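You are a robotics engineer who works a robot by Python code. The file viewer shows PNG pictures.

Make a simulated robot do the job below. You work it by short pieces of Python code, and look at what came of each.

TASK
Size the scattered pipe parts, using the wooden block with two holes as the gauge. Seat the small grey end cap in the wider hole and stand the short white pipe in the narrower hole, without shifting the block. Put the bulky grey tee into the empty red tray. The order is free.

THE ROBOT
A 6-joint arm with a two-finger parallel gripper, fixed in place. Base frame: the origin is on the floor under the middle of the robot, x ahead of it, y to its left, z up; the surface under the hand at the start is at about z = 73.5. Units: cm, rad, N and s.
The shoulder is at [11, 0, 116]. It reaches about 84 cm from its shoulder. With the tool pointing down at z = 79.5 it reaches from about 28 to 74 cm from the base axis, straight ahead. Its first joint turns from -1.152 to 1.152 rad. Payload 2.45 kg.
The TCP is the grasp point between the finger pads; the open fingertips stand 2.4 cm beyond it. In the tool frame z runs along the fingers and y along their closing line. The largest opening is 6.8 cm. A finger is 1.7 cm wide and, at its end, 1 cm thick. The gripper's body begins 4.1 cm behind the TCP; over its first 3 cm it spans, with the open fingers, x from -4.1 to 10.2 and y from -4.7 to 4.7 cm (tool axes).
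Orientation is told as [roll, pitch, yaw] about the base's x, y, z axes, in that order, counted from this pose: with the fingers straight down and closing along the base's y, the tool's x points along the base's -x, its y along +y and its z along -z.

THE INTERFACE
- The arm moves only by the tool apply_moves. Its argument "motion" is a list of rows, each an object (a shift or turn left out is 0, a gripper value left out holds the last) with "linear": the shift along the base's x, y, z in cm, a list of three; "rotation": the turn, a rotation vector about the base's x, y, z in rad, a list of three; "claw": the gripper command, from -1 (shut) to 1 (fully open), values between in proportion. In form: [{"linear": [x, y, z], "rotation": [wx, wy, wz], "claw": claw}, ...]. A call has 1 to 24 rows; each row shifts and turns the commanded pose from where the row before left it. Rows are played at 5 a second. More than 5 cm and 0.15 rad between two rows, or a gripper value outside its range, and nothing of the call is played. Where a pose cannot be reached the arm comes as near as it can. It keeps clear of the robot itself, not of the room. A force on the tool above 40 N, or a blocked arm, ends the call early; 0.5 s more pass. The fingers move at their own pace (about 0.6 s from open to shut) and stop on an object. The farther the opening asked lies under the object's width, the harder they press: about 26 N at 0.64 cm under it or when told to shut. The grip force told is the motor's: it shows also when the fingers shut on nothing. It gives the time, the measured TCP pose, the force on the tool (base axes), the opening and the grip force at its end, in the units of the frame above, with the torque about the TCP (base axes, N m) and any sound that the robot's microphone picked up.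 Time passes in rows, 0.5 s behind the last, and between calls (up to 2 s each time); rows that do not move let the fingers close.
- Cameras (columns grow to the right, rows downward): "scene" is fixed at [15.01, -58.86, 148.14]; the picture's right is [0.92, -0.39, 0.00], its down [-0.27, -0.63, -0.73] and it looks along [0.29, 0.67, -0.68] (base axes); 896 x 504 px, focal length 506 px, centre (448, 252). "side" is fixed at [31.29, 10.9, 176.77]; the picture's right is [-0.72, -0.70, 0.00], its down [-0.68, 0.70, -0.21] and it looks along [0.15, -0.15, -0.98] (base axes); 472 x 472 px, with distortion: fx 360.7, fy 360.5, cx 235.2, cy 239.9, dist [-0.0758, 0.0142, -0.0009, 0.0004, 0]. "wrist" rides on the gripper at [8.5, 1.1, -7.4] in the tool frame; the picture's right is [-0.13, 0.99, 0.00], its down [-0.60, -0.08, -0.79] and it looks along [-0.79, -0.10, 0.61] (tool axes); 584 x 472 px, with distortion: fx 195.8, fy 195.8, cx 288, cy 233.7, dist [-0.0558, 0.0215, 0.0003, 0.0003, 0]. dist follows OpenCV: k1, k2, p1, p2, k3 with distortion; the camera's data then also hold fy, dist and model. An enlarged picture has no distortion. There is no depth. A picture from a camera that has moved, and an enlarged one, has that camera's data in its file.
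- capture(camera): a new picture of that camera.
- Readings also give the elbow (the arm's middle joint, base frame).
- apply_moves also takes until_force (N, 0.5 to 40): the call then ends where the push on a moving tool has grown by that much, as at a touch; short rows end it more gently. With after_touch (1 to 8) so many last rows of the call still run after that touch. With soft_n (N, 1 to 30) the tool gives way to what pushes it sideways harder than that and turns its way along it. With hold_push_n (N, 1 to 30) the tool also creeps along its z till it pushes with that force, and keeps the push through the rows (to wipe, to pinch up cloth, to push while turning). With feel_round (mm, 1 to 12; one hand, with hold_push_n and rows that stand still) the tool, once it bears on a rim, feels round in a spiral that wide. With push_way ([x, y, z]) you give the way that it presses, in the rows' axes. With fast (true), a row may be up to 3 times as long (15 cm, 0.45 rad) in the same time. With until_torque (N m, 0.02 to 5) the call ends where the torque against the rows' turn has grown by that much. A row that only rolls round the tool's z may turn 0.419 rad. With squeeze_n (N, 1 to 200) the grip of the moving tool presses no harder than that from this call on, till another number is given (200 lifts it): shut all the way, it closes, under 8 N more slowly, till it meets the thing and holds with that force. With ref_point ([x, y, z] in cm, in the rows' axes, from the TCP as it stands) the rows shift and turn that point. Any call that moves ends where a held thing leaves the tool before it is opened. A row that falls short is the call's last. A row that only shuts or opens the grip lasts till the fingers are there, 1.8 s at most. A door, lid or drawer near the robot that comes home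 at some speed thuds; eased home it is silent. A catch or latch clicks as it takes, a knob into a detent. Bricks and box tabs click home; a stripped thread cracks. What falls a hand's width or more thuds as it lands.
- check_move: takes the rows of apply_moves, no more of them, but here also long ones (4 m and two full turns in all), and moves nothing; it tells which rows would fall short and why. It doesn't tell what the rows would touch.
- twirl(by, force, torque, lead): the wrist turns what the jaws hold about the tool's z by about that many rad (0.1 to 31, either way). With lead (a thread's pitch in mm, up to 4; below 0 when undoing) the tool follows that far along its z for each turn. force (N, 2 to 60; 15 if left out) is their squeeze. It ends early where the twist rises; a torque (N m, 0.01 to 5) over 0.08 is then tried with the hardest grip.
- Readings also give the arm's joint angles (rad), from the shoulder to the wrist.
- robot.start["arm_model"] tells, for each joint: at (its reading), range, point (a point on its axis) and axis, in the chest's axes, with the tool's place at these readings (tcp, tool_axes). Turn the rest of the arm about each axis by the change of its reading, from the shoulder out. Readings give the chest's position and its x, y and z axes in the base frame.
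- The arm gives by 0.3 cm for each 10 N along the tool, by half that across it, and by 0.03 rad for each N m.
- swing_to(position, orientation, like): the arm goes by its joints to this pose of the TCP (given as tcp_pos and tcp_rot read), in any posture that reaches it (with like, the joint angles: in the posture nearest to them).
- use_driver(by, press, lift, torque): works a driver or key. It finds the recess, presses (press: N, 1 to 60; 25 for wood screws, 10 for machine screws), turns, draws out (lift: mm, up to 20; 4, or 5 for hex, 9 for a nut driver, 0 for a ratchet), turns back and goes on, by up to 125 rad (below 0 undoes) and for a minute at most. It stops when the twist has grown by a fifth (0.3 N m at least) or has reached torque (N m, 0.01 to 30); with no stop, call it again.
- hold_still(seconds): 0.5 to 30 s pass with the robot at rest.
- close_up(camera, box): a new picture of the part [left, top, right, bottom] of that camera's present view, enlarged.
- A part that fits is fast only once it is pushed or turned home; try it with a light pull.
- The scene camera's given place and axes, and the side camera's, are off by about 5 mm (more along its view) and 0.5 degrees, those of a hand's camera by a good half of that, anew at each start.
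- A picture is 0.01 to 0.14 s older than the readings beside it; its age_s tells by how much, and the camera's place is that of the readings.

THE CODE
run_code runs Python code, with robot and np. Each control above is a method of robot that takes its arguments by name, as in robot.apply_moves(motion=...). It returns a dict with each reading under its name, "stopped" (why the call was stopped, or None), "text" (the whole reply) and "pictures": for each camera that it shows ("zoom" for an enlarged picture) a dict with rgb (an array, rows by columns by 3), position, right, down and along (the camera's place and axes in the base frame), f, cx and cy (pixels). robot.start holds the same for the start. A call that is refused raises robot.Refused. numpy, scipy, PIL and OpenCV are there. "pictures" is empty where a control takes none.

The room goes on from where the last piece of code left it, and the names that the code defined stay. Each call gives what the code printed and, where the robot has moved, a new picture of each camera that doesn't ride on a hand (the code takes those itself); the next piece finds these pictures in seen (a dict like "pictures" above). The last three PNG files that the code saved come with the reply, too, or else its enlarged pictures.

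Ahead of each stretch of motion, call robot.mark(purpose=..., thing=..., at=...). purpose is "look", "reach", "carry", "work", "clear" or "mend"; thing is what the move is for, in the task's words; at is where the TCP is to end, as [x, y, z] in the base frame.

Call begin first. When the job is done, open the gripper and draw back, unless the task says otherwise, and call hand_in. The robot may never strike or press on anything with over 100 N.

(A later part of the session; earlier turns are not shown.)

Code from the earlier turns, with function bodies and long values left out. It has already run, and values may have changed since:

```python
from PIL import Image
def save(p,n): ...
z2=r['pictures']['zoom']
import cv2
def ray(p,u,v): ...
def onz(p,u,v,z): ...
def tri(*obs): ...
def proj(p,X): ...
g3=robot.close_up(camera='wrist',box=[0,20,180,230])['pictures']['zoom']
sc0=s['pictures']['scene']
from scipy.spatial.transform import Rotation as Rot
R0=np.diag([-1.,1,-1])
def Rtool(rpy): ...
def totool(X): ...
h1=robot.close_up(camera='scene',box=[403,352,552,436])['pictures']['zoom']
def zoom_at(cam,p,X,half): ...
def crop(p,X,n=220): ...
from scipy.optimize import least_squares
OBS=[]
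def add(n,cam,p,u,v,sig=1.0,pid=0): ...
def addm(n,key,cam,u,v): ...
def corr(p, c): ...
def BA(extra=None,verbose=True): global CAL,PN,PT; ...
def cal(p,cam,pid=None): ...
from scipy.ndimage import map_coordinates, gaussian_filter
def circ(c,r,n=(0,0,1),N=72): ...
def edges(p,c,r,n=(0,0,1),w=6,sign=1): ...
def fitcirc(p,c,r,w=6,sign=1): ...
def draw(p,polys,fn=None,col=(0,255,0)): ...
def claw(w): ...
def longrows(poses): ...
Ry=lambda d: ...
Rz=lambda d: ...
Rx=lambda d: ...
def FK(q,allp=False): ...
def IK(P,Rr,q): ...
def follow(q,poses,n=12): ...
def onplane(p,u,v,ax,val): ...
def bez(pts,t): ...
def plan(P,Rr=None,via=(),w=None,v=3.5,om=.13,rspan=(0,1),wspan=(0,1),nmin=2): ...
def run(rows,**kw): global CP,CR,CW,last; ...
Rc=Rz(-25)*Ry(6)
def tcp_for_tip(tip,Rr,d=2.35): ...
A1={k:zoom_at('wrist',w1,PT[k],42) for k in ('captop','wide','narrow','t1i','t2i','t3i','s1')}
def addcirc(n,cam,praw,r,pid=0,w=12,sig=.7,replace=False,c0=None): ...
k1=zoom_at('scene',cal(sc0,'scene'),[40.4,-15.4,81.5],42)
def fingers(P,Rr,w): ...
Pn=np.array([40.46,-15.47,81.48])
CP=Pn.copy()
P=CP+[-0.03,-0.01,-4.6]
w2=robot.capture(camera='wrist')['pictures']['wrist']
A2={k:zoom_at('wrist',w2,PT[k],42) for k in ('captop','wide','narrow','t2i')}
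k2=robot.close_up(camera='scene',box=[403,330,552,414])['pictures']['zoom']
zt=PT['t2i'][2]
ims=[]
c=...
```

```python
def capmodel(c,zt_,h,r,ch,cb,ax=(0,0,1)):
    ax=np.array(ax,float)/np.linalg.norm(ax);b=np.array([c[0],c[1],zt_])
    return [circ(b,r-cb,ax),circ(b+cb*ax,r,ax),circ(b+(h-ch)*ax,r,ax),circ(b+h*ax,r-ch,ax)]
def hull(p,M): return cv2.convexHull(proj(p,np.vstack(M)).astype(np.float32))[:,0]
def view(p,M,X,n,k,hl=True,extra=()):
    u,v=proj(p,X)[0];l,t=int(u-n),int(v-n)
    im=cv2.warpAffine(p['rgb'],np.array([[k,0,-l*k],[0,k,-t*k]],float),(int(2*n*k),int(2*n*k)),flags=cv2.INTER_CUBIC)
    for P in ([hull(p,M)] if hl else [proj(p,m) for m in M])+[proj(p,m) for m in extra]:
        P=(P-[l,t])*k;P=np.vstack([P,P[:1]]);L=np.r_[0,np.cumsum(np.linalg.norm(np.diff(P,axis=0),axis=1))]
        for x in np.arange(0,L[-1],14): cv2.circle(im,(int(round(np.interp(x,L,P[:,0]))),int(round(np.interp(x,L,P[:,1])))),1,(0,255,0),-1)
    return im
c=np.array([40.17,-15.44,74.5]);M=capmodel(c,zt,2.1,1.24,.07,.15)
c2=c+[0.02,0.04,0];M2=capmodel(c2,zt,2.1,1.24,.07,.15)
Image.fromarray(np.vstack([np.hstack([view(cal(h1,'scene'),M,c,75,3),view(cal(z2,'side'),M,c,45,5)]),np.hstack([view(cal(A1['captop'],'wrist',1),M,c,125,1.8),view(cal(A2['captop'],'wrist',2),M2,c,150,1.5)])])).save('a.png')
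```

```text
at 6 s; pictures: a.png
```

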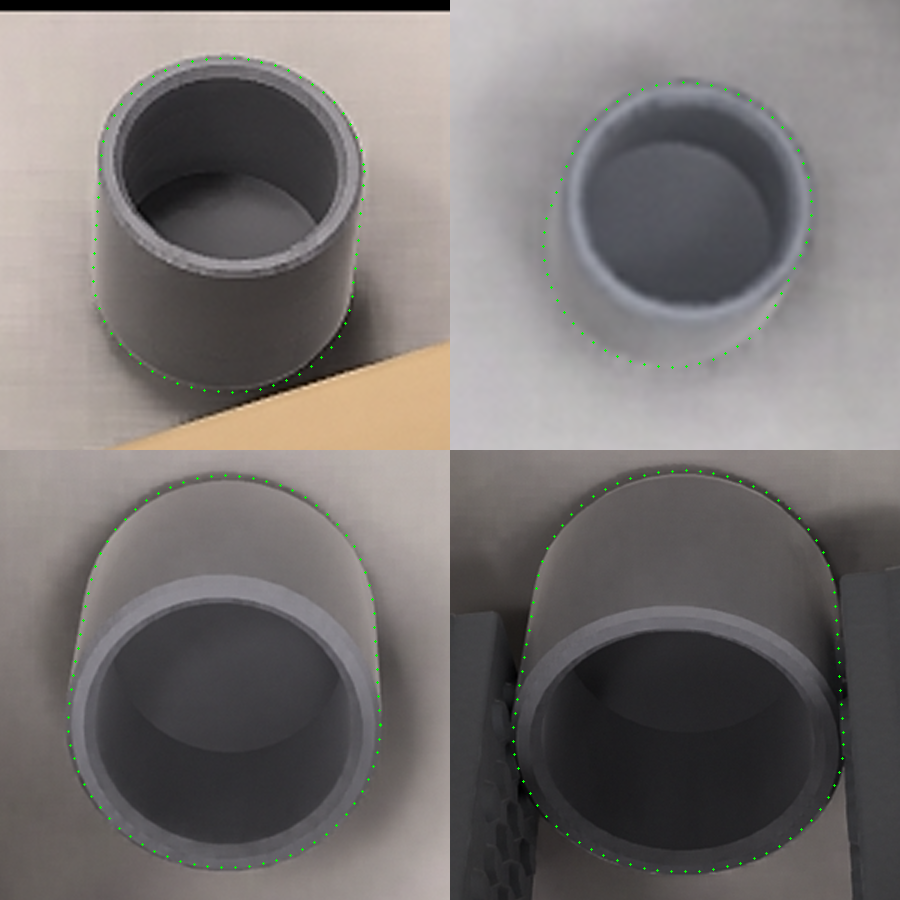

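```python
Pgrasp=CP.copy();P=CP+[-1.72,-7.11,4.55]
robot.mark(purpose='carry',thing='small grey end cap',at=list(map(float,P+[0,0,-1.5])))
rows=plan(P,via=[CP+[0,0,5],CP+[0,0,8],P+[0,0,2.5]],v=2.0)
print(np.cumsum([r['linear'] for r in rows],0).round(1))
run(rows)
w3=robot.capture(camera='wrist')['pictures']['wrist'];print({a:b for a,b in w3.items() if a!='rgb'})
A3={k:zoom_at('wrist',w3,PT[k]+([0,0,1.2] if k=='wide' else 0),42) for k in ('wide','narrow','t2i','t3i')}
k3=robot.close_up(camera='scene',box=[403,340,552,424])['pictures']['zoom']
save(k3,'a.png');Image.fromarray(np.vstack([np.hstack([A3[k]['rgb'] for k in ('wide','narrow')]),np.hstack([A3[k]['rgb'] for k in ('t3i','t2i')])])).save('b.png')
```

```text
[[-0.  -0.   0.5]
 [-0.  -0.   1.9]
 [-0.1 -0.3  3.7]
 [-0.2 -1.   5.4]
 [-0.6 -2.5  6.4]
 [-1.  -4.3  6.5]
 [-1.5 -6.1  6. ]
 [-1.7 -7.   5. ]
 [-1.7 -7.1  4.5]]
t: 8.4
tcp_pos: [38.77, -22.54, 81.4]
tcp_rot: [-0.003, 0.102, -0.433]
force: [0.6, -0.2, -0.2]
ft_torque: [-0.01, 0.01, 0.03]
gripper_width: 2.44
gripper_force: 15.7
joint angles: [0.668, 0.958, 0.0, 1.974, -0.082, 0.311, -0.155]
elbow: [32.48, -16.95, 132.15]
joints allow a turn about the tool's z of: [3.142, -2.793]
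chest position: [10.91, 0.01, 116.01]
chest axes: [[1.0, 0.0, 0.0], [0.0, 1.0, 0.0], [0.0, 0.0, 1.0]]
cmd [ 38.71 -22.59  81.43] [ 0.     0.105 -0.436] fk [ 38.69 -22.47  81.31] [-0.001  0.104 -0.434] rows 9
{'position': array([ 32.25, -18.34,  89.72]), 'right': array([ 0.5333,  0.8458, -0.015 ]), 'down': array([ 0.5869, -0.3572,  0.7265]), 'along': array([ 0.6092, -0.3962, -0.687 ]), 'f': 195.8, 'cx': 288.0, 'cy': 233.7, 'fy': 195.8, 'dist': array([-0.0558,  0.0215,  0.0003,  0.0003,  0.    ]), 'model': 'radial', 'age_s': 0.042}
at 8 s; pictures: scene, side, a.png, b.png
```

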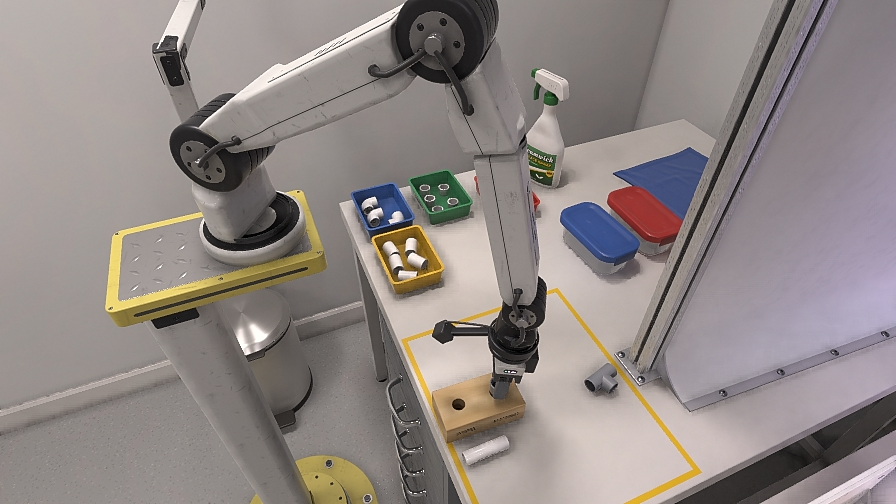

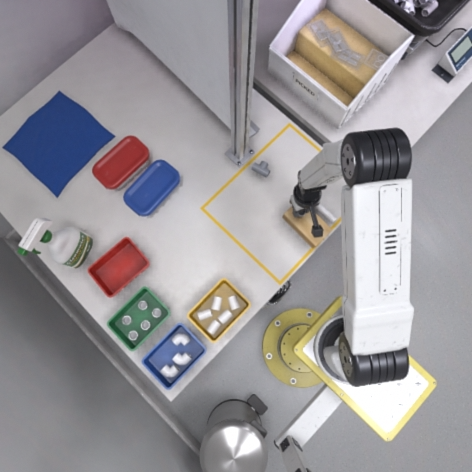

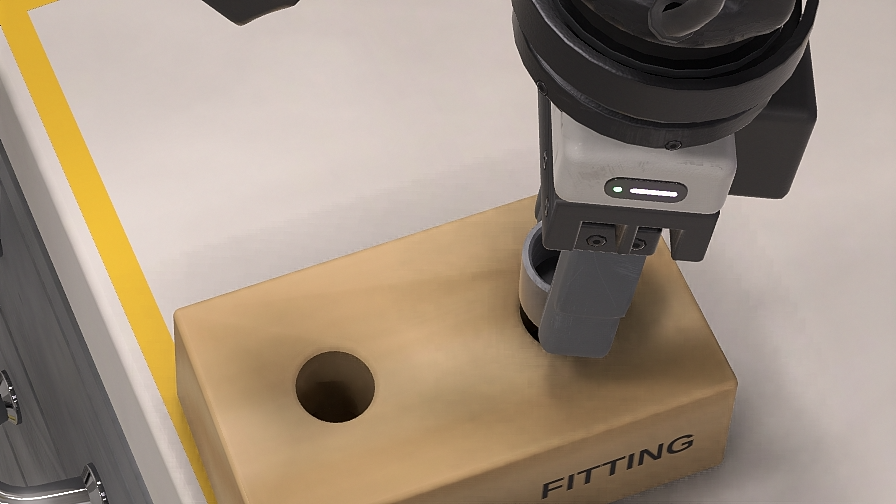

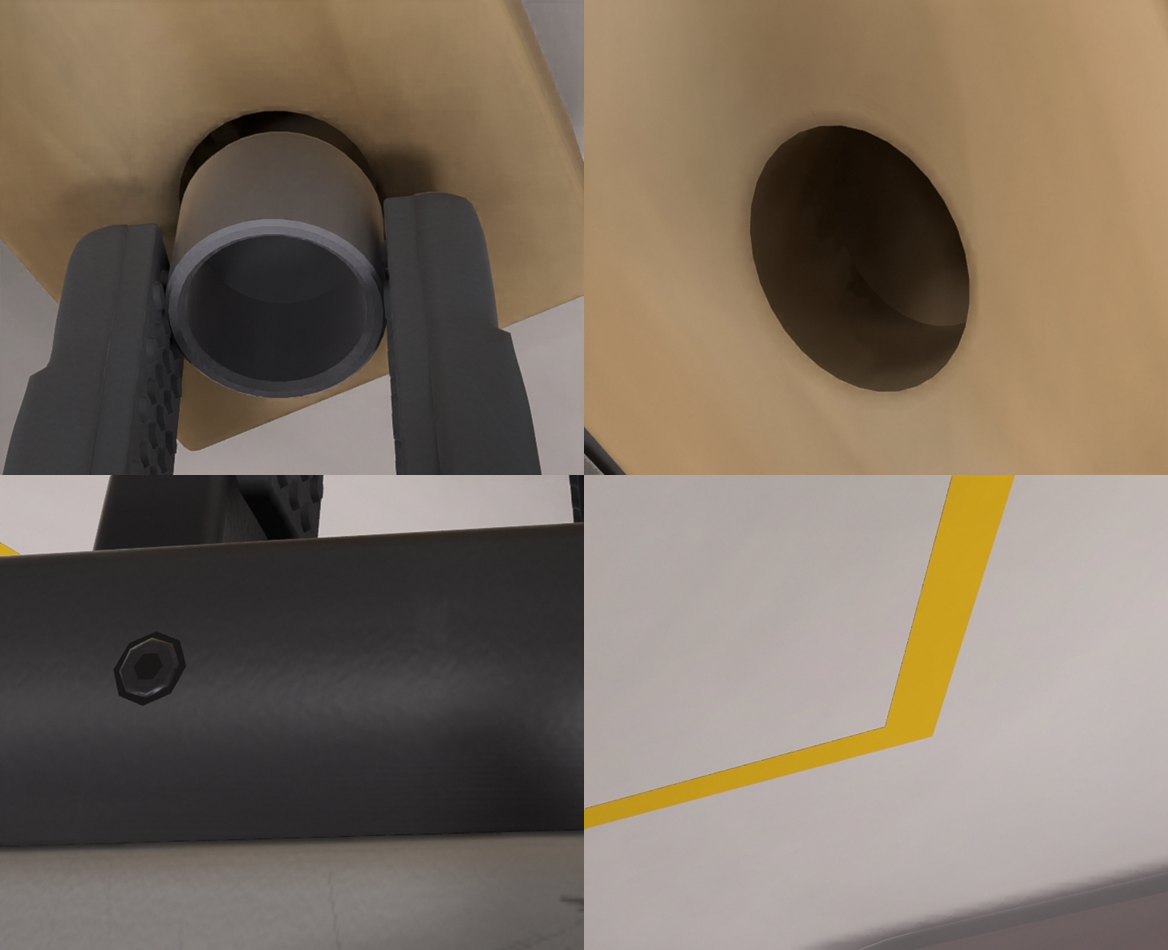

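```python
def Mof(p): return np.stack([p['right'],p['down'],p['along']],1)
def fitarc(p,c,r,sel,w=6):
    c=np.array(c,float)
    for it in range(2):
        E=edges(p,c,r,w=w if it==0 else 3);E=E[sel(E)];Q=np.array([onz(p,u,v,c[2]) for u,v in E])
        so=least_squares(lambda x:np.linalg.norm(Q[:,:2]-x,axis=1)-r,c[:2],loss='cauchy',f_scale=.01);c[:2]=so.x
    return c,np.median(np.abs(so.fun)),len(E)
addcirc('narrow','wrist',A3['narrow'],1.02,3,c0=(278,262))
p=cal(A3['wide'],'wrist');c,e,n=fitarc(p,PT['wide'],1.276,lambda E:E[:,1]<180,w=12);print(c,e,n)
add('wide','wrist',A3['wide'],*proj(p,c)[0],.7,3)
add('t2i','wrist',A3['t2i'],885-584,726-475,1,3);add('t2o','wrist',A3['t2i'],933-584,736-475,1,3)
p2=cal(A2['captop'],'wrist',2);capcam=Mof(p2).T@(np.array([40.2,-15.40,zt+.03])-p2['position']);axcam=Mof(p2).T@[0,0,1]
BA(verbose=False);print(CAL.round(4),{k:v.round(3) for k,v in PN.items()},{k:PT[k].round(3) for k in('captop','wide','narrow','t2i')})
p3=cal(A3['wide'],'wrist',3);cb=p3['position']+Mof(p3)@capcam;ax=Mof(p3)@axcam;print('cap bottom',cb,'offset',cb-PT['wide'],ax)
M=capmodel(cb,cb[2],2.1,1.245,.07,.15,ax)
Image.fromarray(np.hstack([view(cal(k3,'scene'),M,cb+[0,0,1],75,4,extra=[circ(PT['wide'],1.276)]),view(p3,M,cb+[0,0,1],150,2,extra=[circ(PT['wide'],1.276)])])).save('a.png')
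```

```text
narrow wrist [ 32.061 -22.373  77.486] 1.027 0.001 (np.float64(277.2), np.float64(268.0))
[ 38.59956255 -22.66349579  77.4846078 ] 0.014650347741160918 32
[[ 0.0475  0.2728 -0.0088 -0.0032 -0.0055 -0.0006]
 [ 0.0007  0.201  -0.4046 -0.002  -0.0041 -0.0008]
 [ 0.192   0.1292 -0.0658  0.0051 -0.0045 -0.0014]] {0: array([ 0.012, -0.012, -0.002, -0.   ,  0.   ,  0.   ]), 1: array([-0.082,  0.078, -0.021, -0.   , -0.   , -0.   ]), 2: array([ 0.021,  0.036,  0.053, -0.   ,  0.   ,  0.   ]), 3: array([ 0.046, -0.115, -0.026,  0.001, -0.001, -0.   ])} {'captop': array([ 40.179, -15.497,  75.382]), 'wide': array([ 38.495, -22.588,  77.465]), 'narrow': array([ 31.979, -22.275,  77.46 ]), 't2i': array([60.564, -5.153, 73.362])}
cap bottom [ 38.46316218 -22.51786213  77.93704588] offset [-0.03204721  0.07051179  0.4719828 ] [0.00173711 0.00075527 0.99999821]
at 8 s; pictures: a.png
```

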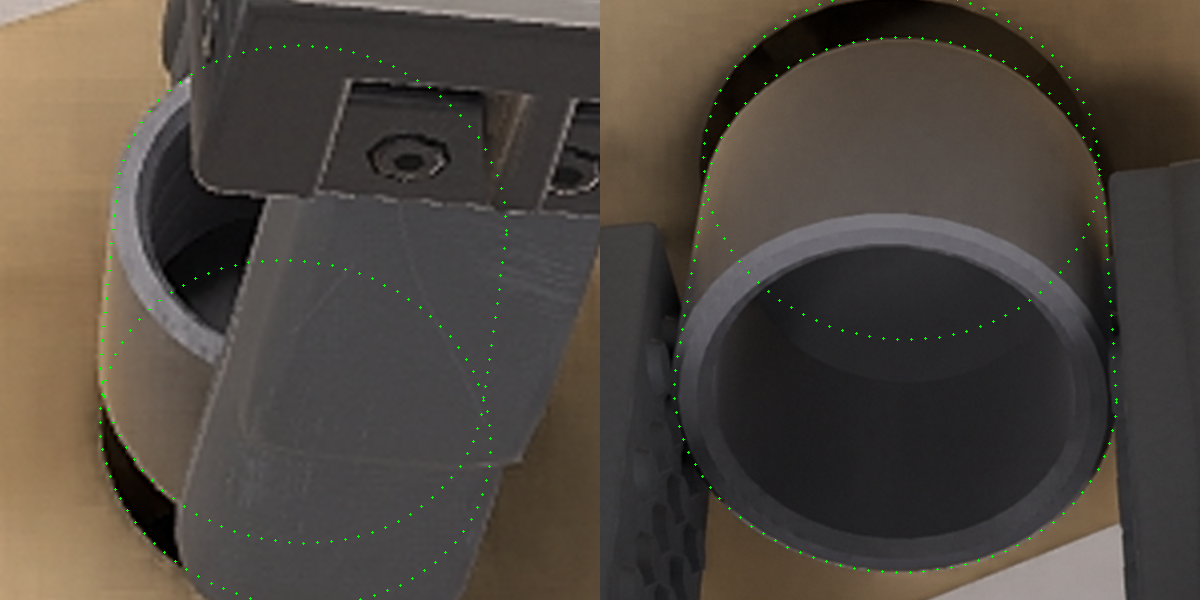

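```python
P=CP+[0.03,-0.06,-1.38]
robot.mark(purpose='carry',thing='small grey end cap',at=list(map(float,P)))
run([{'linear':[0.03,-0.06,-0.18]}]+[{'linear':[0,0,-0.15]}]*8+[{'linear':[0,0,0]}]*2,until_force=3)
w4=robot.capture(camera='wrist')['pictures']['wrist'];print(w4['position'])
a=zoom_at('wrist',w4,PT['wide'],42)
k4=robot.close_up(camera='scene',box=[403,340,552,424])['pictures']['zoom']
save(k4,'a.png');save(a,'b.png')
print('narrow now',fitcirc(cal(k4,'scene'),PT['narrow'],1.02),'before',fitcirc(cal(h1,'scene'),PT['narrow'],1.02))
```

```text
t: 10.4
tcp_pos: [38.94, -22.59, 80.42]
tcp_rot: [-0.003, 0.104, -0.433]
force: [0.5, -0.1, -1.2]
ft_torque: [-0.01, -0.01, 0.01]
gripper_width: 2.44
gripper_force: 14.8
joint angles: [0.667, 0.986, 0.0, 1.955, -0.086, 0.304, -0.152]
elbow: [33.07, -17.45, 131.22]
joints allow a turn about the tool's z of: [3.142, -2.793]
chest position: [10.91, 0.01, 116.01]
chest axes: [[1.0, 0.0, 0.0], [0.0, 1.0, 0.0], [0.0, 0.0, 1.0]]
stopped in row 8: the force on the tool changed by as much as was asked; the commanded pose now lies on the row's line, as far along as the tool got
cmd [ 38.74 -22.65  80.05] [ 0.     0.105 -0.436] fk [ 38.79 -22.52  80.45] [-0.001  0.106 -0.432] rows 11
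STOPPED stopped in row 8: the force on the tool changed by as much as was asked; the commanded pose now lies on the row's line, as far along as the tool got
[ 32.45 -18.32  88.66]
narrow now (array([ 31.98, -22.26,  77.46]), np.float64(1.016), 0.002) before (array([ 31.98, -22.26,  77.46]), np.float64(1.016), 0.003)
at 10 s; pictures: scene, side, a.png, b.png
```

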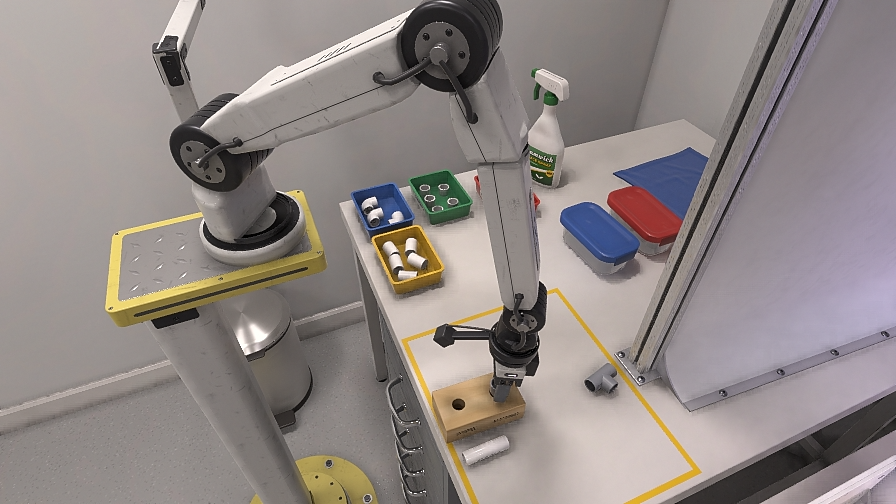

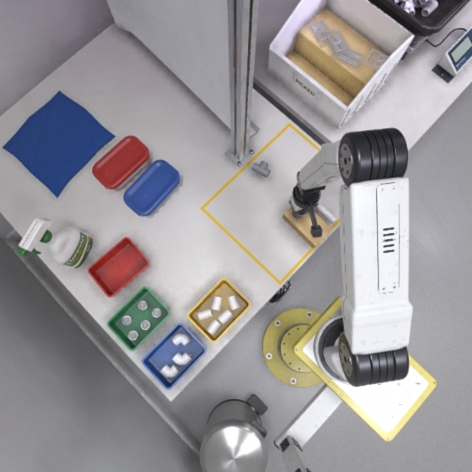

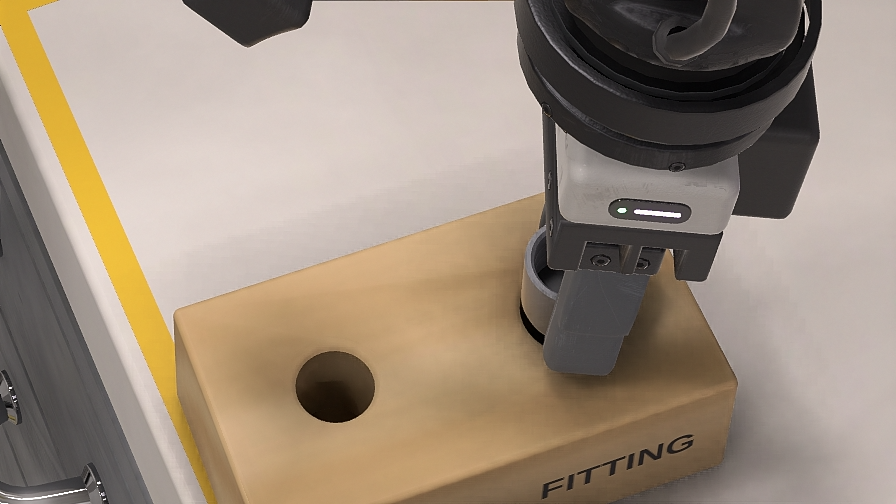

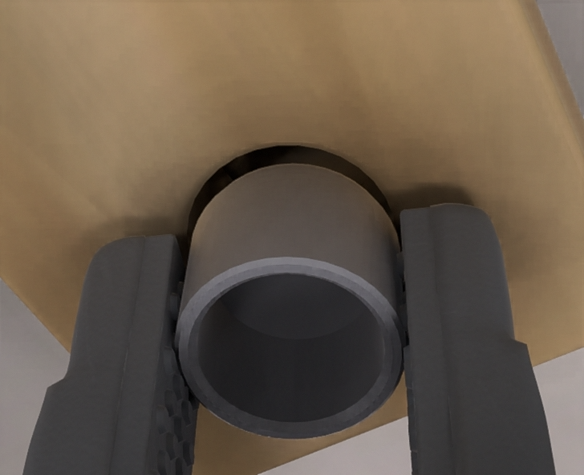

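```python
A4={k:zoom_at('wrist',w4,PT[k]+([0,0,1.2] if k=='wide' else 0),42) for k in ('wide','narrow','t2i')}
addcirc('narrow','wrist',A4['narrow'],1.02,4,w=35)
p=cal(A4['wide'],'wrist');c,e,n=fitarc(p,PT['wide'],1.276,lambda E:E[:,1]<E[:,1].min()+70,w=10);print(c,e,n)
add('wide','wrist',A4['wide'],*proj(p,c)[0],.7,4)
BA(verbose=False);print({k:v.round(3) for k,v in PN.items()},{k:PT[k].round(3) for k in('captop','wide','narrow','t2i')})
p4=cal(A4['wide'],'wrist',4);cb=p4['position']+Mof(p4)@capcam;ax=Mof(p4)@axcam;print('unslipped cap bottom',cb,'offset',cb-PT['wide'],ax)
cb2=cb.copy();cb2[2]=PT['wide'][2]
M=capmodel(cb2,cb2[2],2.1,1.245,.07,.15,ax)
Image.fromarray(np.hstack([view(cal(k4,'scene'),M,cb2+[0,0,1],75,4,extra=[circ(PT['wide'],1.276)]),view(p4,M,cb2+[0,0,1],200,1.5,extra=[circ(PT['wide'],1.276),M[2]])])).save('a.png')
```

```text
narrow wrist [ 32.116 -22.22   77.46 ] 1.01 0.001 (np.float64(301.1), np.float64(253.8))
[ 38.58617728 -22.56521358  77.46506308] 0.0023742799081498678 29
{0: array([ 0.013, -0.014, -0.   , -0.   ,  0.   ,  0.   ]), 1: array([-0.062,  0.082,  0.002, -0.   , -0.   , -0.   ]), 2: array([ 0.038,  0.042,  0.077, -0.   ,  0.   ,  0.   ]), 3: array([ 0.077, -0.109,  0.002,  0.001, -0.001, -0.   ]), 4: array([-0.052, -0.007, -0.093,  0.   ,  0.   , -0.001])} {'captop': array([ 40.197, -15.479,  75.386]), 'wide': array([ 38.521, -22.574,  77.463]), 'narrow': array([ 32.009, -22.252,  77.463]), 't2i': array([60.576, -5.116, 73.367])}
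unslipped cap bottom [ 38.63018252 -22.56789807  77.00569716] offset [ 0.10937109  0.00587363 -0.45765813] [ 0.00132185 -0.00016017  0.99999911]
at 10 s; pictures: a.png
```

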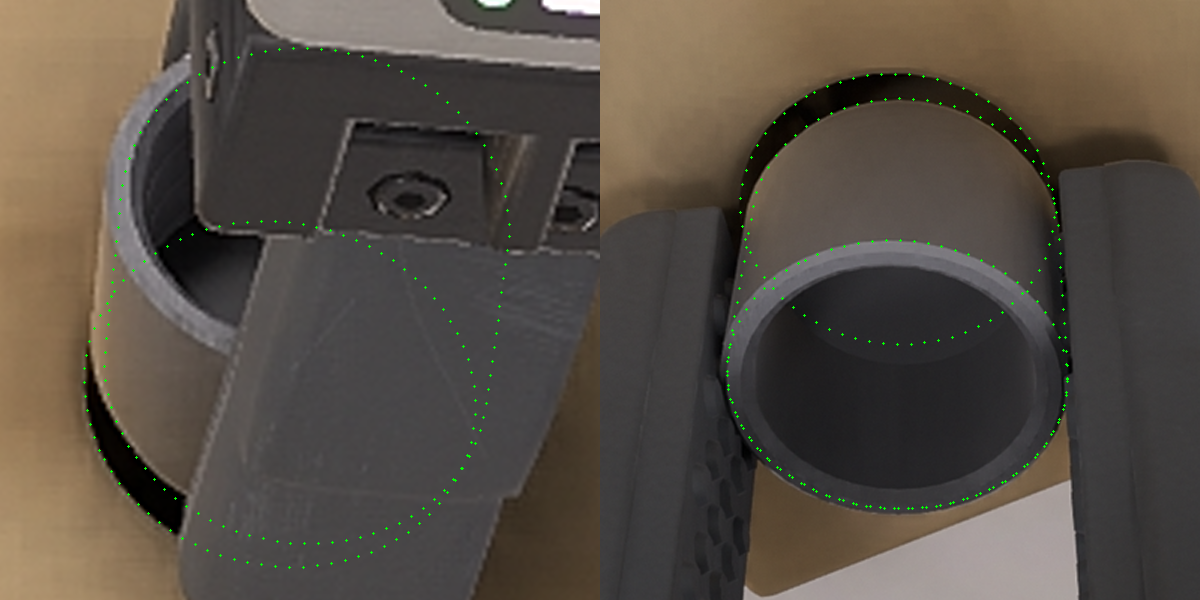

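```python
def sil_edges(p,M,mask,w=4,step=4,sm=.8):
    P=hull(p,M).astype(float);P=np.vstack([P,P[:1]]);L=np.r_[0,np.cumsum(np.linalg.norm(np.diff(P,axis=0),axis=1))]
    x=np.arange(0,L[-1],step);Q=np.stack([np.interp(x,L,P[:,0]),np.interp(x,L,P[:,1])],1)
    T=np.roll(Q,-1,0)-np.roll(Q,1,0);N=np.stack([T[:,1],-T[:,0]],1);N/=np.linalg.norm(N,axis=1)[:,None]
    g=[gaussian_filter(p['rgb'][...,k].astype(float),sm) for k in range(3)];t=np.arange(-w,w+.01,.1);E=[]
    for a,b in zip(Q,N):
        if not mask(*a):continue
        q=a+np.outer(t,b);d=sum(np.gradient(map_coordinates(k,[q[:,1],q[:,0]],order=3,mode='nearest'))**2 for k in g)
        i=np.argmax(d)
        if 0<i<len(t)-1:E.append(q[i])
    return np.array(E)
def sdist(p,M,E):
    Hh=hull(p,M).astype(float);A=Hh;B=np.roll(Hh,-1,0);T=B-A;n=np.stack([T[:,1],-T[:,0]],1);n/=np.linalg.norm(n,axis=1)[:,None]+1e-12
    if ((A-A.mean(0))*n).sum()<0:n=-n
    return (E@n.T-(A*n).sum(1)).max(1)
def fitcap(c,views):
    x=np.r_[c,0,0,2.12,.15]
    mod=lambda x:capmodel(x,x[2],x[5],1.245,.07,x[6],(x[3],x[4],1))
    for w in (4,2.5):
        Es=[sil_edges(p,mod(x),m,w,st) for p,m,st in views]
        x0=x.copy()
        so=least_squares(lambda d:np.r_[np.concatenate([sdist(v[0],mod(x0+d-1),E) for v,E in zip(views,Es)]),(x0+d-1)[3:5]/.02,((x0+d-1)[5]-2.12)/.03,((x0+d-1)[6]-.15)/.03],np.ones(7),diff_step=1e-3,loss='cauchy',f_scale=.5);x=x0+so.x-1
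    return x,np.median(np.abs(so.fun)),[len(E) for E in Es],mod(x)
K4=cal(k4,'scene');c0=cb2+[-.07,.03,.1]
uc,vc=proj(p4,c0+[0,0,1])[0]
x,e,n,M=fitcap(c0,[(K4,lambda u,v:u<541,2),(p4,lambda u,v:abs(u-uc)<92,4)]);print(x.round(3),e,n,'offset',(x[:3]-PT['wide']).round(3))
print('hole in scene',fitcirc(cal(h1,'scene'),PT['wide'],1.276),'in wrist',fitarc(p4,PT['wide'],1.276,lambda E:E[:,1]<E[:,1].min()+70,w=4))
Image.fromarray(np.hstack([view(K4,M,cb2+[0,0,1],75,4,extra=[circ(PT['wide'],1.276)]),view(p4,M,cb2+[0,0,1],200,1.5,extra=[circ(PT['wide'],1.276),M[2]])])).save('a.png')
```

```text
[ 38.549 -22.523  77.614  -0.014   0.002   2.117   0.219] 0.29298622937029606 [59, 105] offset [0.028 0.051 0.151]
hole in scene (array([ 38.522, -22.582,  77.463]), np.float64(1.276), 0.003) in wrist (array([ 38.51154826, -22.57897001,  77.46335529]), np.float64(0.0018173211254447486), 30)
at 10 s; pictures: a.png
```

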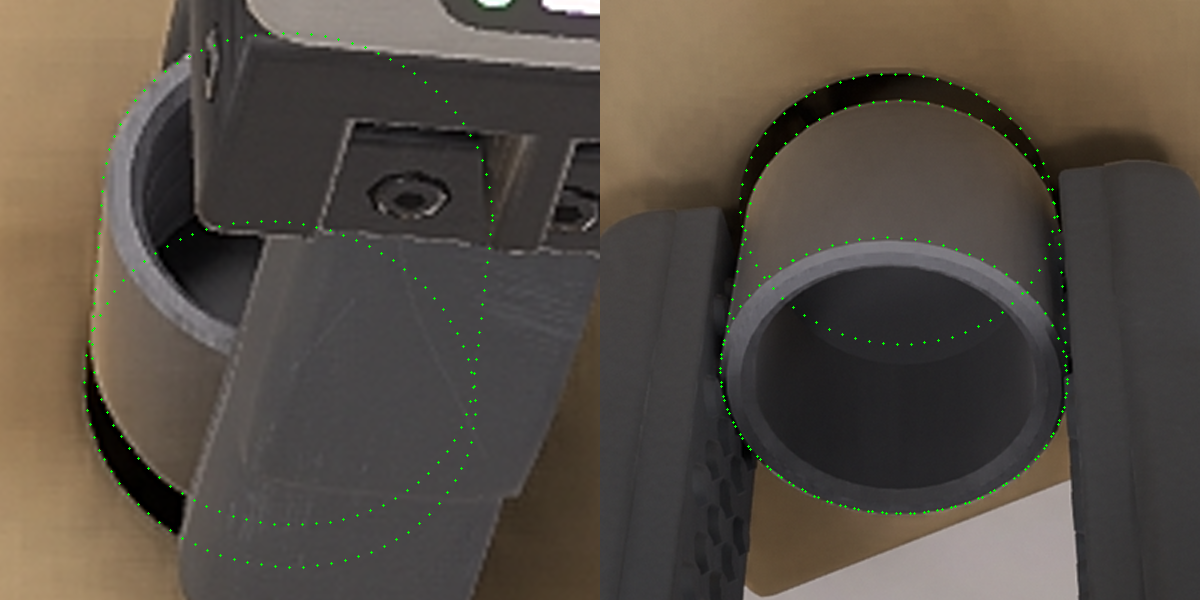

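```python
CP=np.array([38.82,-22.58,80.45])
robot.mark(purpose='mend',thing='small grey end cap',at=list(map(float,CP+[-.035,-.06,-.03])))
run([{'linear':[-0.035,-0.06,-0.03],'claw':-1},{'linear':[0,0,0]},{'linear':[0,0,0]}],squeeze_n=200)
def regwrist(w,holes):
    # shift of the calibrated wrist camera that puts the seen holes where they are known to be
    Es=[]
    for k,r,sel in holes:
        z=zoom_at('wrist',w,PT[k]+([0,0,1.2] if sel else 0),42);p=cal(z,'wrist')
        s_=sel or (lambda E:np.ones(len(E),bool))
        c,e,n=fitarc(p,PT[k],r,s_,w=10 if sel else 35);E=edges(p,c,r,w=3);Es.append((p,k,r,E[s_(E)]))
    def sh(p,d): q=dict(p);q['position']=p['position']+d;return q
    so=least_squares(lambda d:np.r_[np.concatenate([np.linalg.norm(np.array([onz(sh(p,d),u,v,PT[k][2]) for u,v in E])-PT[k],axis=1)-r for p,k,r,E in Es])/.01,d/.1],np.zeros(3),loss='cauchy')
    print('wrist shift',so.x.round(3),np.median(np.abs(so.fun)))
    return [sh(p,so.x) for p,*_ in Es],so.x
def measure_cap(c0):
    w=robot.capture(camera='wrist')['pictures']['wrist']
    (p,_),d=regwrist(w,[('wide',1.276,lambda E:E[:,1]<E[:,1].min()+55),('narrow',1.016,None)])
    K=cal(robot.close_up(camera='scene',box=[403,340,552,424])['pictures']['zoom'],'scene')
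    print('narrow in scene',fitcirc(K,PT['narrow'],1.02),'camera',p['position'].round(3))
    if c0 is None: c0=p['position']+Mof(p)@capcam
    uc=proj(p,c0+[0,0,1])[0,0]
    x,e,n,M=fitcap(c0,[(K,lambda u,v:u<539,2),(p,lambda u,v:abs(u-uc)<92,4)]);print(x.round(3),e,n,'offset',(x[:3]-PT['wide']).round(3),'predicted',(c0-PT['wide']).round(3))
    Image.fromarray(np.hstack([view(K,M,c0+[0,0,1],75,4,extra=[circ(PT['wide'],1.276)]),view(p,M,c0+[0,0,1],200,1.5,extra=[circ(PT['wide'],1.276)])])).save('a.png')
    return x,p
capcam=Mof(p4).T@(x[:3]-p4['position']);print(p4['position'])
x5,p5=measure_cap(None)
```

```text
t: 11.1
tcp_pos: [38.82, -22.74, 80.43]
tcp_rot: [-0.003, 0.104, -0.433]
force: [-0.4, 0.7, -0.3]
mean force: [0.09, 0.44, 0.38]
ft_torque: [0.01, 0.0, -0.02]
gripper_width: 2.4
gripper_force: 25.2
joint angles: [0.668, 0.984, 0.0, 1.958, -0.086, 0.302, -0.152]
elbow: [33.07, -17.45, 131.22]
joints allow a turn about the tool's z of: [3.142, -2.793]
chest position: [10.91, 0.01, 116.01]
chest axes: [[1.0, 0.0, 0.0], [0.0, 1.0, 0.0], [0.0, 0.0, 1.0]]
cmd [ 38.79 -22.64  80.42] [ 0.     0.105 -0.436] fk [ 38.73 -22.51  80.49] [-0.001  0.105 -0.433] rows 3
[ 32.48108458 -18.18160698  88.85995647]
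wrist shift [-0.024 -0.154 -0.033] 0.23033771687051008
narrow in scene (array([ 32.007, -22.245,  77.463]), np.float64(1.016), 0.002) camera [ 32.385 -18.14   88.878]
[ 38.462 -22.477  77.631  -0.02   -0.001   2.116   0.213] 0.30829886485173574 [61, 106] offset [-0.059  0.097  0.168] predicted [-0.063  0.099  0.169]
at 11 s; pictures: scene, side, a.png
```

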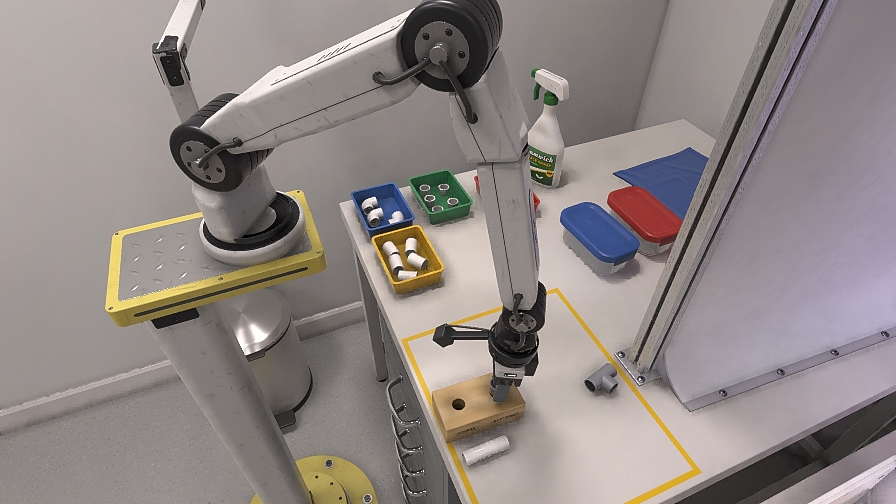

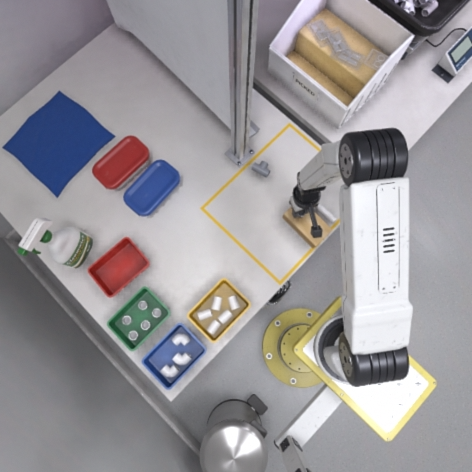

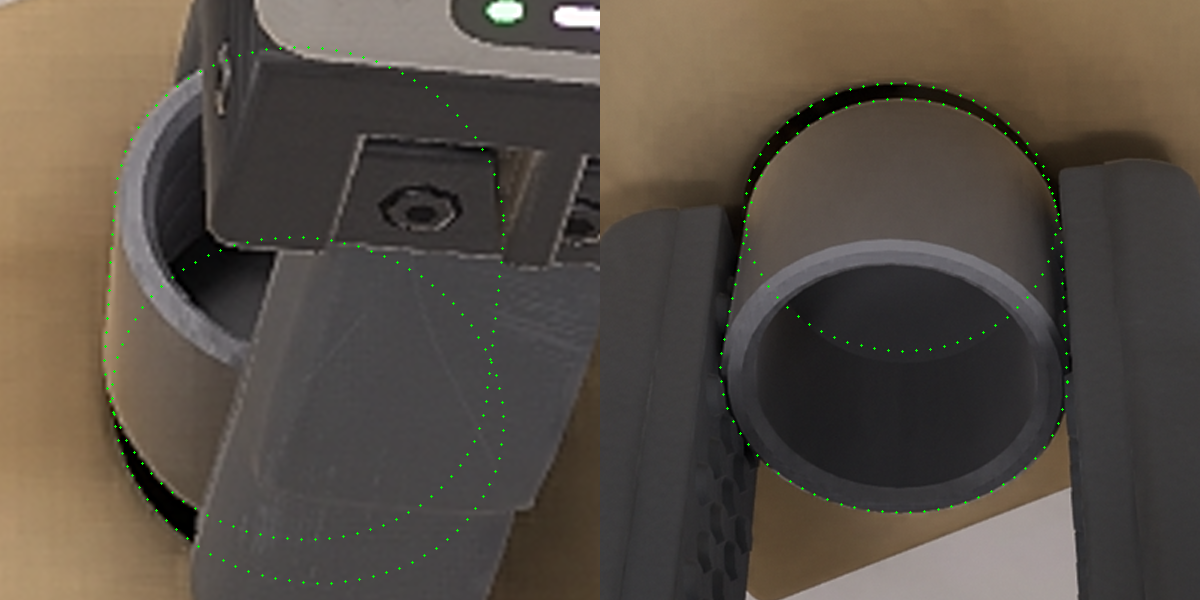

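```python
robot.mark(purpose='work',thing='small grey end cap',at=[38.8,-22.65,79.75])
run([{'linear':[0,0,0]}]*8,hold_push_n=2.5,feel_round=3,push_way=[0,0,-1])
try: x6,p6=measure_cap(None)
except Exception as ex: print('fit failed',ex)
w=robot.capture(camera='wrist')['pictures']['wrist'];save(zoom_at('wrist',w,PT['wide'],42),'b.png')
save(robot.close_up(camera='scene',box=[403,340,552,424])['pictures']['zoom'],'c.png')
```

```text
t: 28.0
tcp_pos: [38.53, -22.42, 80.2]
tcp_rot: [-0.002, 0.104, -0.419]
force: [-0.3, -1.4, 2.9]
mean force: [-0.05, 0.0, 2.55]
ft_torque: [-0.04, 0.0, -0.03]
gripper_width: 2.4
gripper_force: 25.8
joint angles: [0.67, 0.991, 0.0, 1.958, -0.094, 0.295, -0.161]
elbow: [33.15, -17.6, 130.98]
joints allow a turn about the tool's z of: [3.142, -2.793]
the tool went since the first touch: [-0.22, 0.02, -0.28]
chest position: [10.91, 0.01, 116.01]
chest axes: [[1.0, 0.0, 0.0], [0.0, 1.0, 0.0], [0.0, 0.0, 1.0]]
cmd [ 38.79 -22.64  80.42] [ 0.     0.105 -0.436] fk [ 38.57 -22.52  80.23] [-0.001  0.105 -0.418] rows 8
wrist shift [ 0.169 -0.318 -0.034] 1.8782557427419355
narrow in scene (array([ 31.917, -22.217,  77.463]), np.float64(1.085), 0.043) camera [ 32.307 -18.453  88.577]
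[ 38.455 -22.768  77.345  -0.064   0.054   2.113   0.181] 0.20905000843710475 [41, 101] offset [-0.065 -0.195 -0.119] predicted [-0.107 -0.144 -0.14 ]
at 28 s; pictures: scene, side, a.png, b.png, c.png
```

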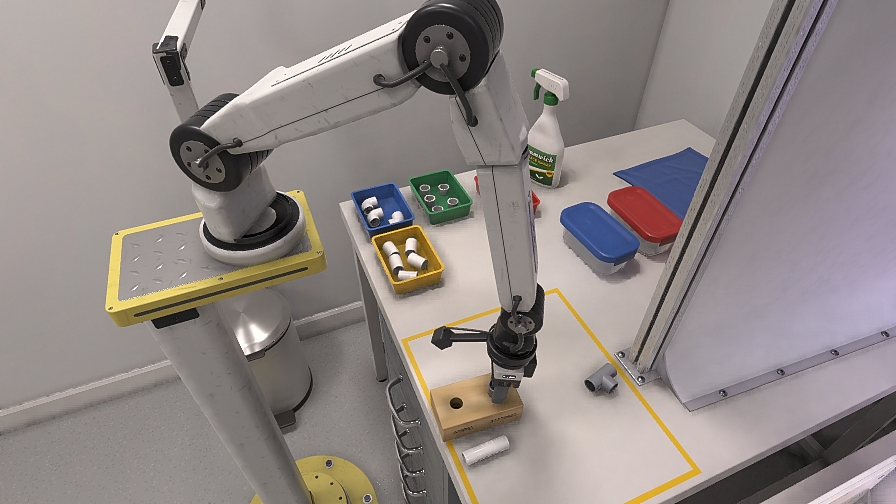

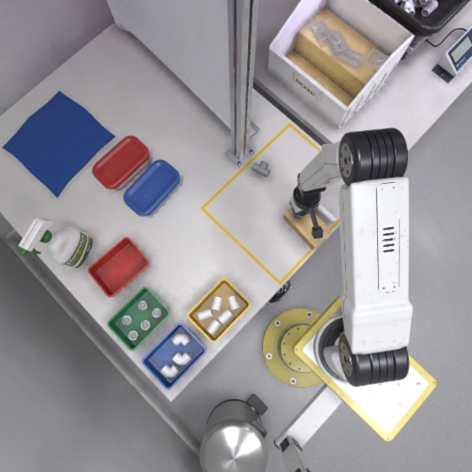

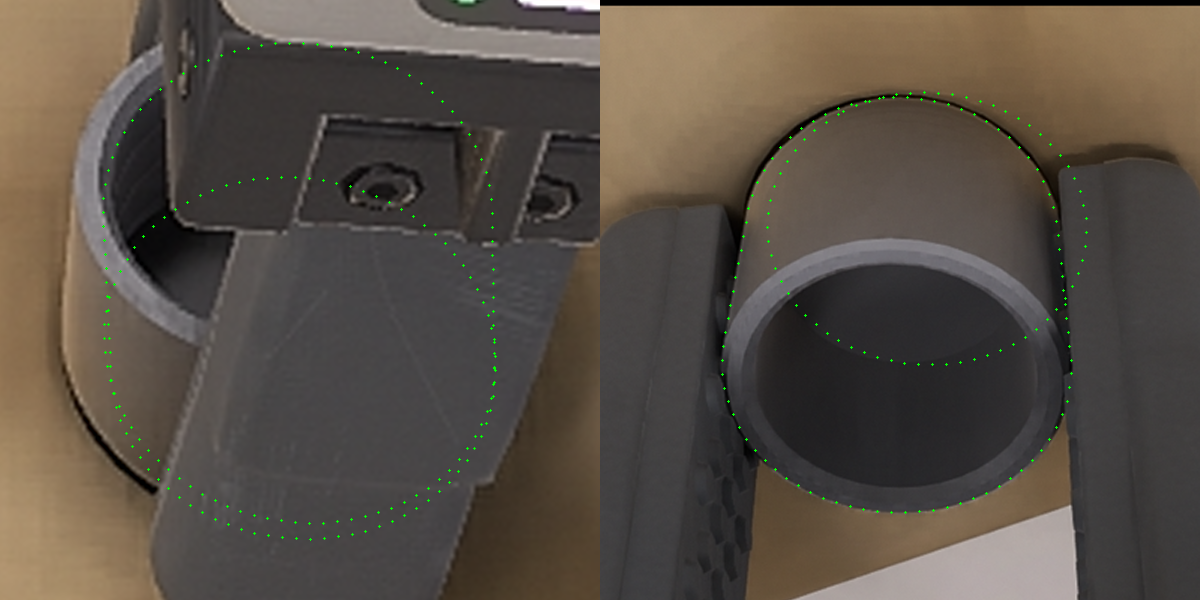

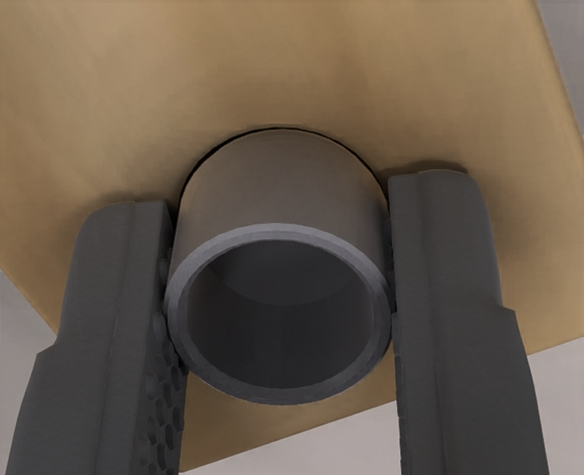

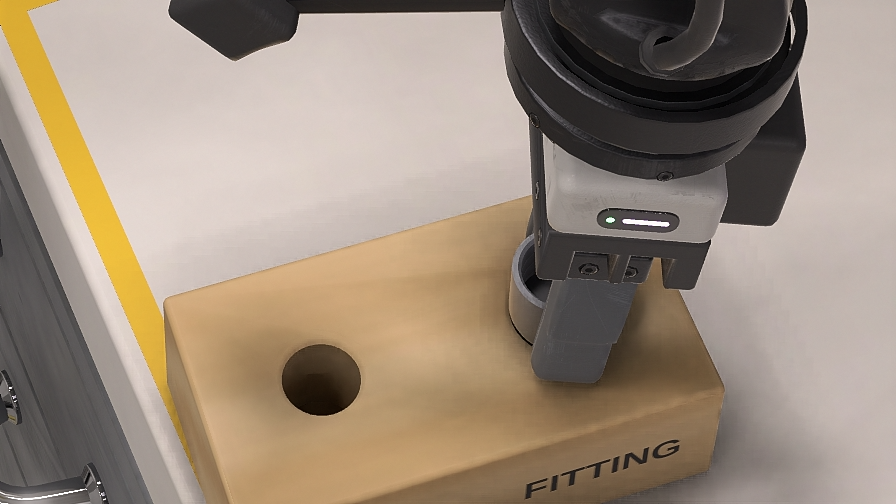

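```python
HOME={k:fitcirc(cal(h1,'scene'),PT[k],r)[0] for k,r in(('wide',1.276),('narrow',1.016))}
K=cal(robot.close_up(camera='scene',box=[403,352,552,436])['pictures']['zoom'],'scene');Kh=cal(h1,'scene')
zb=PT['wide'][2]
def rect(p,res=40):
    xs=np.arange(27,44,1/res);ys=np.arange(-28,-17,1/res);X,Y=np.meshgrid(xs,ys)
    uv=proj(p,np.stack([X.ravel(),Y.ravel(),np.full(X.size,zb)],1)).reshape(*X.shape,2).astype(np.float32)
    return cv2.remap(p['rgb'],uv[...,0],uv[...,1],cv2.INTER_CUBIC)
def lineang(p,a,b,w=14):
    g=gaussian_filter(p['rgb'][...,0].astype(float)-p['rgb'][...,2],1);A,B=proj(p,[a,b]);n=np.array([(B-A)[1],-(B-A)[0]]);n/=np.linalg.norm(n);t=np.arange(-w,w,.1);Q=[]
    for f in np.linspace(0,1,30):
        q=A+f*(B-A)+np.outer(t,n);d=np.abs(np.gradient(map_coordinates(g,[q[:,1],q[:,0]],order=3)));Q.append(onz(p,*q[np.argmax(d)],zb))
    Q=np.array(Q);return np.arctan(np.polyfit(Q[:,0],Q[:,1],1)[0])
ang0=lineang(Kh,[29.6,-18.65,zb],[37,-19.05,zb])
def blockpose(K,guess):
    n=fitcirc(K,guess,1.016,w=8);ang=lineang(K,[29.6,-18.65,zb],[37,-19.05,zb],18)-ang0
    wd=n[0]+Rot.from_euler('z',ang).apply(HOME['wide']-HOME['narrow'])
    print('narrow',n,'shift',(n[0]-HOME['narrow']).round(3),'wide',wd.round(3),'shift',(wd-HOME['wide']).round(3),'turn deg',np.degrees(ang).round(2))
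    return n[0],wd
PT['narrow'],PT['wide']=blockpose(K,onz(K,321,307,zb))
w=robot.capture(camera='wrist')['pictures']['wrist']
(p,pn),d=regwrist(w,[('wide',1.276,lambda E:E[:,1]<E[:,1].min()+45),('narrow',1.016,None)])
c0=p['position']+Mof(p)@capcam;uc,vc=proj(p,c0+[0,0,1])[0]
x,e,n,M=fitcap(c0,[(K,lambda u,v:u<530 and v<240,2),(p,lambda u,v:abs(u-uc)<92 and v>vc,4)]);print(x.round(3),e,n,'offset',(x[:3]-PT['wide']).round(3),'predicted',(c0-PT['wide']).round(3))
Image.fromarray(np.hstack([view(K,M,c0+[0,0,1],75,4,extra=[circ(PT['wide'],1.276)]),view(p,M,c0+[0,0,1],200,1.5,extra=[circ(PT['wide'],1.276)])])).save('a.png')
Image.fromarray(np.clip(view(p,[],c0+[-.3,.1,.3],140,3.5,hl=False)*1.5,0,255).astype(np.uint8)).save('b.png')
```

```text
narrow (array([ 31.758, -21.926,  77.463]), np.float64(1.016), 0.0) shift [-0.249  0.319  0.   ] wide [ 38.256 -22.507  77.463] shift [-0.266  0.075  0.   ] turn deg -2.15
wrist shift [-0.019 -0.065 -0.006] 0.2059946131262258
[ 38.233 -22.452  77.346  -0.021  -0.017   2.119   0.151] 0.21435241707828823 [42, 51] offset [-0.023  0.055 -0.117] predicted [-0.03   0.042 -0.113]
at 28 s; pictures: a.png, b.png
```

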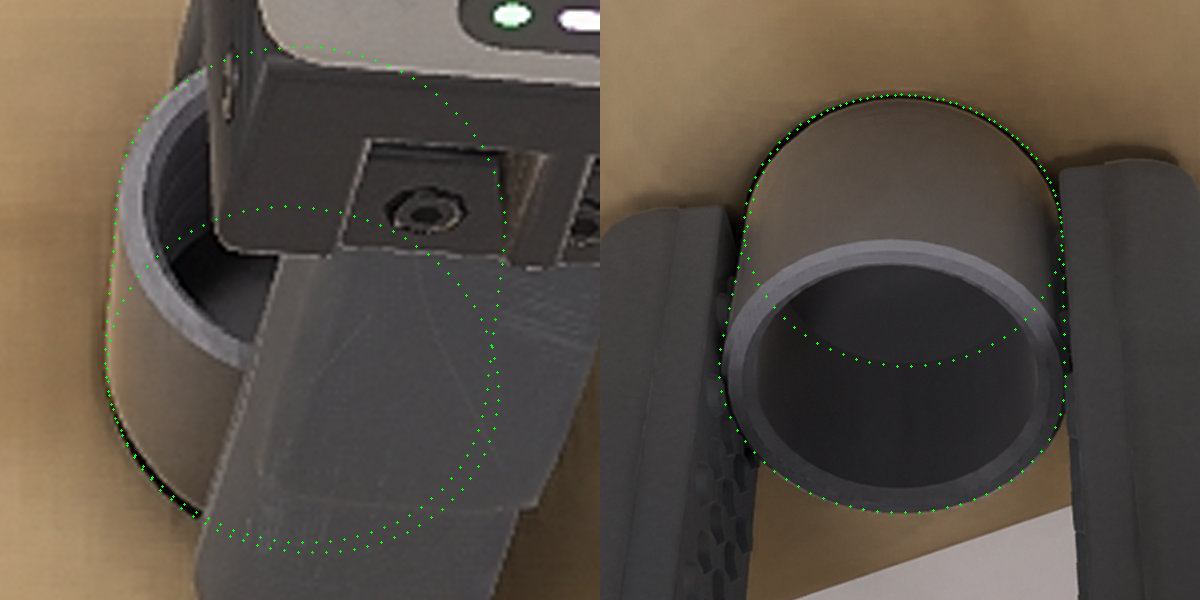

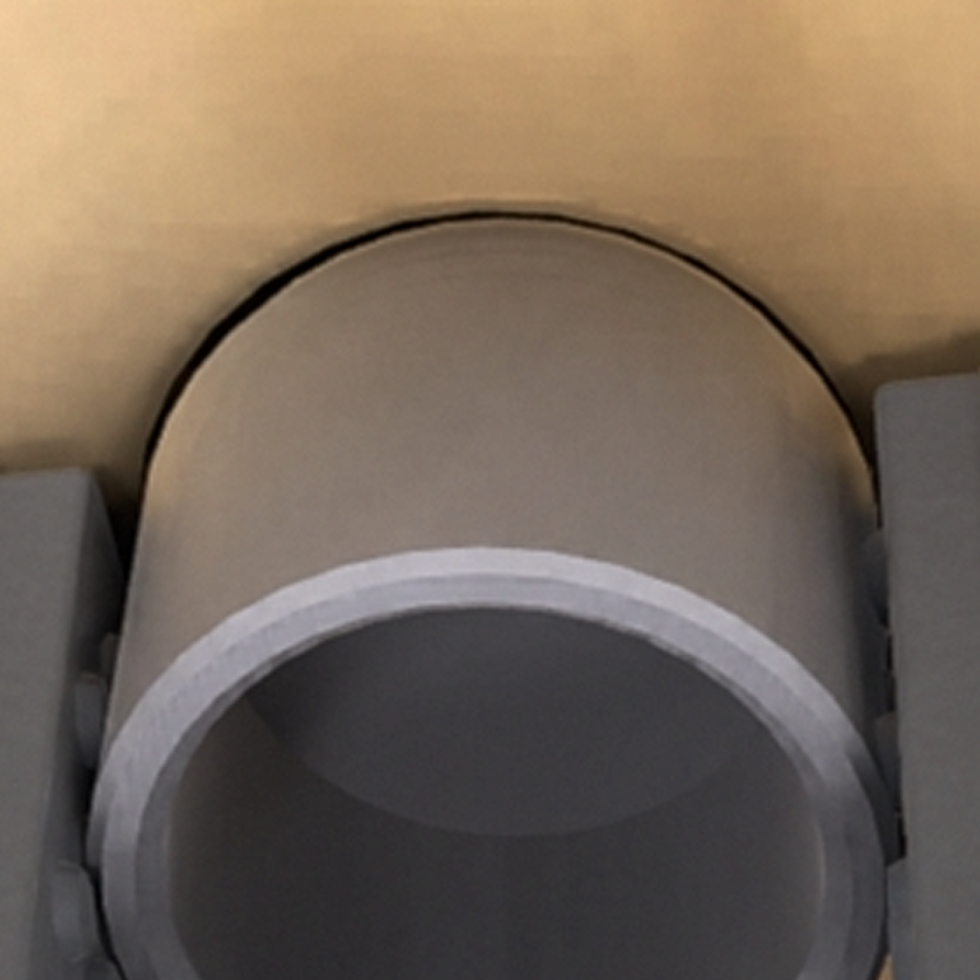

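```python
CP=np.array([38.56,-22.5,80.2])
robot.mark(purpose='mend',thing='small grey end cap',at=list(map(float,CP+[.3,-.14,-.3])))
run([{'linear':[0.025,-0.025,0]}]*4+[{'linear':[0.04,-0.008,0]}]*5+[{'linear':[0,0,0]}]*3,hold_push_n=3.5,push_way=[0,0,-1])
def look_cap():
    K=cal(robot.close_up(camera='scene',box=[403,352,552,436])['pictures']['zoom'],'scene')
    g=K['rgb'].astype(float).mean(2)[260:365,270:400]<85;vv,uu=np.nonzero(g)
    PT['narrow'],PT['wide']=blockpose(K,onz(K,uu.mean()+270,vv.mean()+260,zb))
    w=robot.capture(camera='wrist')['pictures']['wrist']
    (pn,),d=regwrist(w,[('narrow',1.016,None)])
    p=cal(zoom_at('wrist',w,PT['wide']+[0,0,1],42),'wrist');p['position']=p['position']+d
    c0=p['position']+Mof(p)@capcam;print('cap if unslipped',(c0-PT['wide']).round(3))
    M=capmodel(c0,c0[2],2.118,1.245,.07,.2,(-.02,0,1))
    Image.fromarray(np.hstack([view(K,M,c0+[0,0,1],75,4,extra=[circ(PT['wide'],1.276)]),view(p,M,c0+[0,0,1],200,1.5,extra=[circ(PT['wide'],1.276)])])).save('a.png');save(K,'b.png')
look_cap()
```

```text
t: 30.5
tcp_pos: [38.86, -22.61, 80.1]
tcp_rot: [0.0, 0.107, -0.436]
force: [-2.5, 0.8, 4.3]
mean force: [-2.62, 0.27, 3.87]
ft_torque: [0.02, 0.05, -0.01]
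gripper_width: 2.4
gripper_force: 24.8
joint angles: [0.668, 0.995, 0.0, 1.948, -0.086, 0.305, -0.15]
elbow: [33.09, -17.28, 131.05]
joints allow a turn about the tool's z of: [3.142, -2.793]
chest position: [10.9, 0.01, 116.01]
chest axes: [[1.0, 0.0, 0.0001], [0.0, 1.0, 0.0], [-0.0001, 0.0, 1.0]]
cmd [ 38.86 -22.64  80.2 ] [ 0.     0.105 -0.436] fk [ 38.78 -22.56  80.18] [-0.001  0.108 -0.435] rows 12
narrow (array([ 31.93 , -21.916,  77.463]), np.float64(1.016), 0.002) shift [-0.077  0.329  0.   ] wide [ 38.427 -22.51   77.463] shift [-0.095  0.072  0.   ] turn deg -2.27
wrist shift [-0.206 -0.063  0.044] 0.12551437131123055
cap if unslipped [ 0.053 -0.003 -0.127]
at 31 s; pictures: scene, side, a.png, b.png
```

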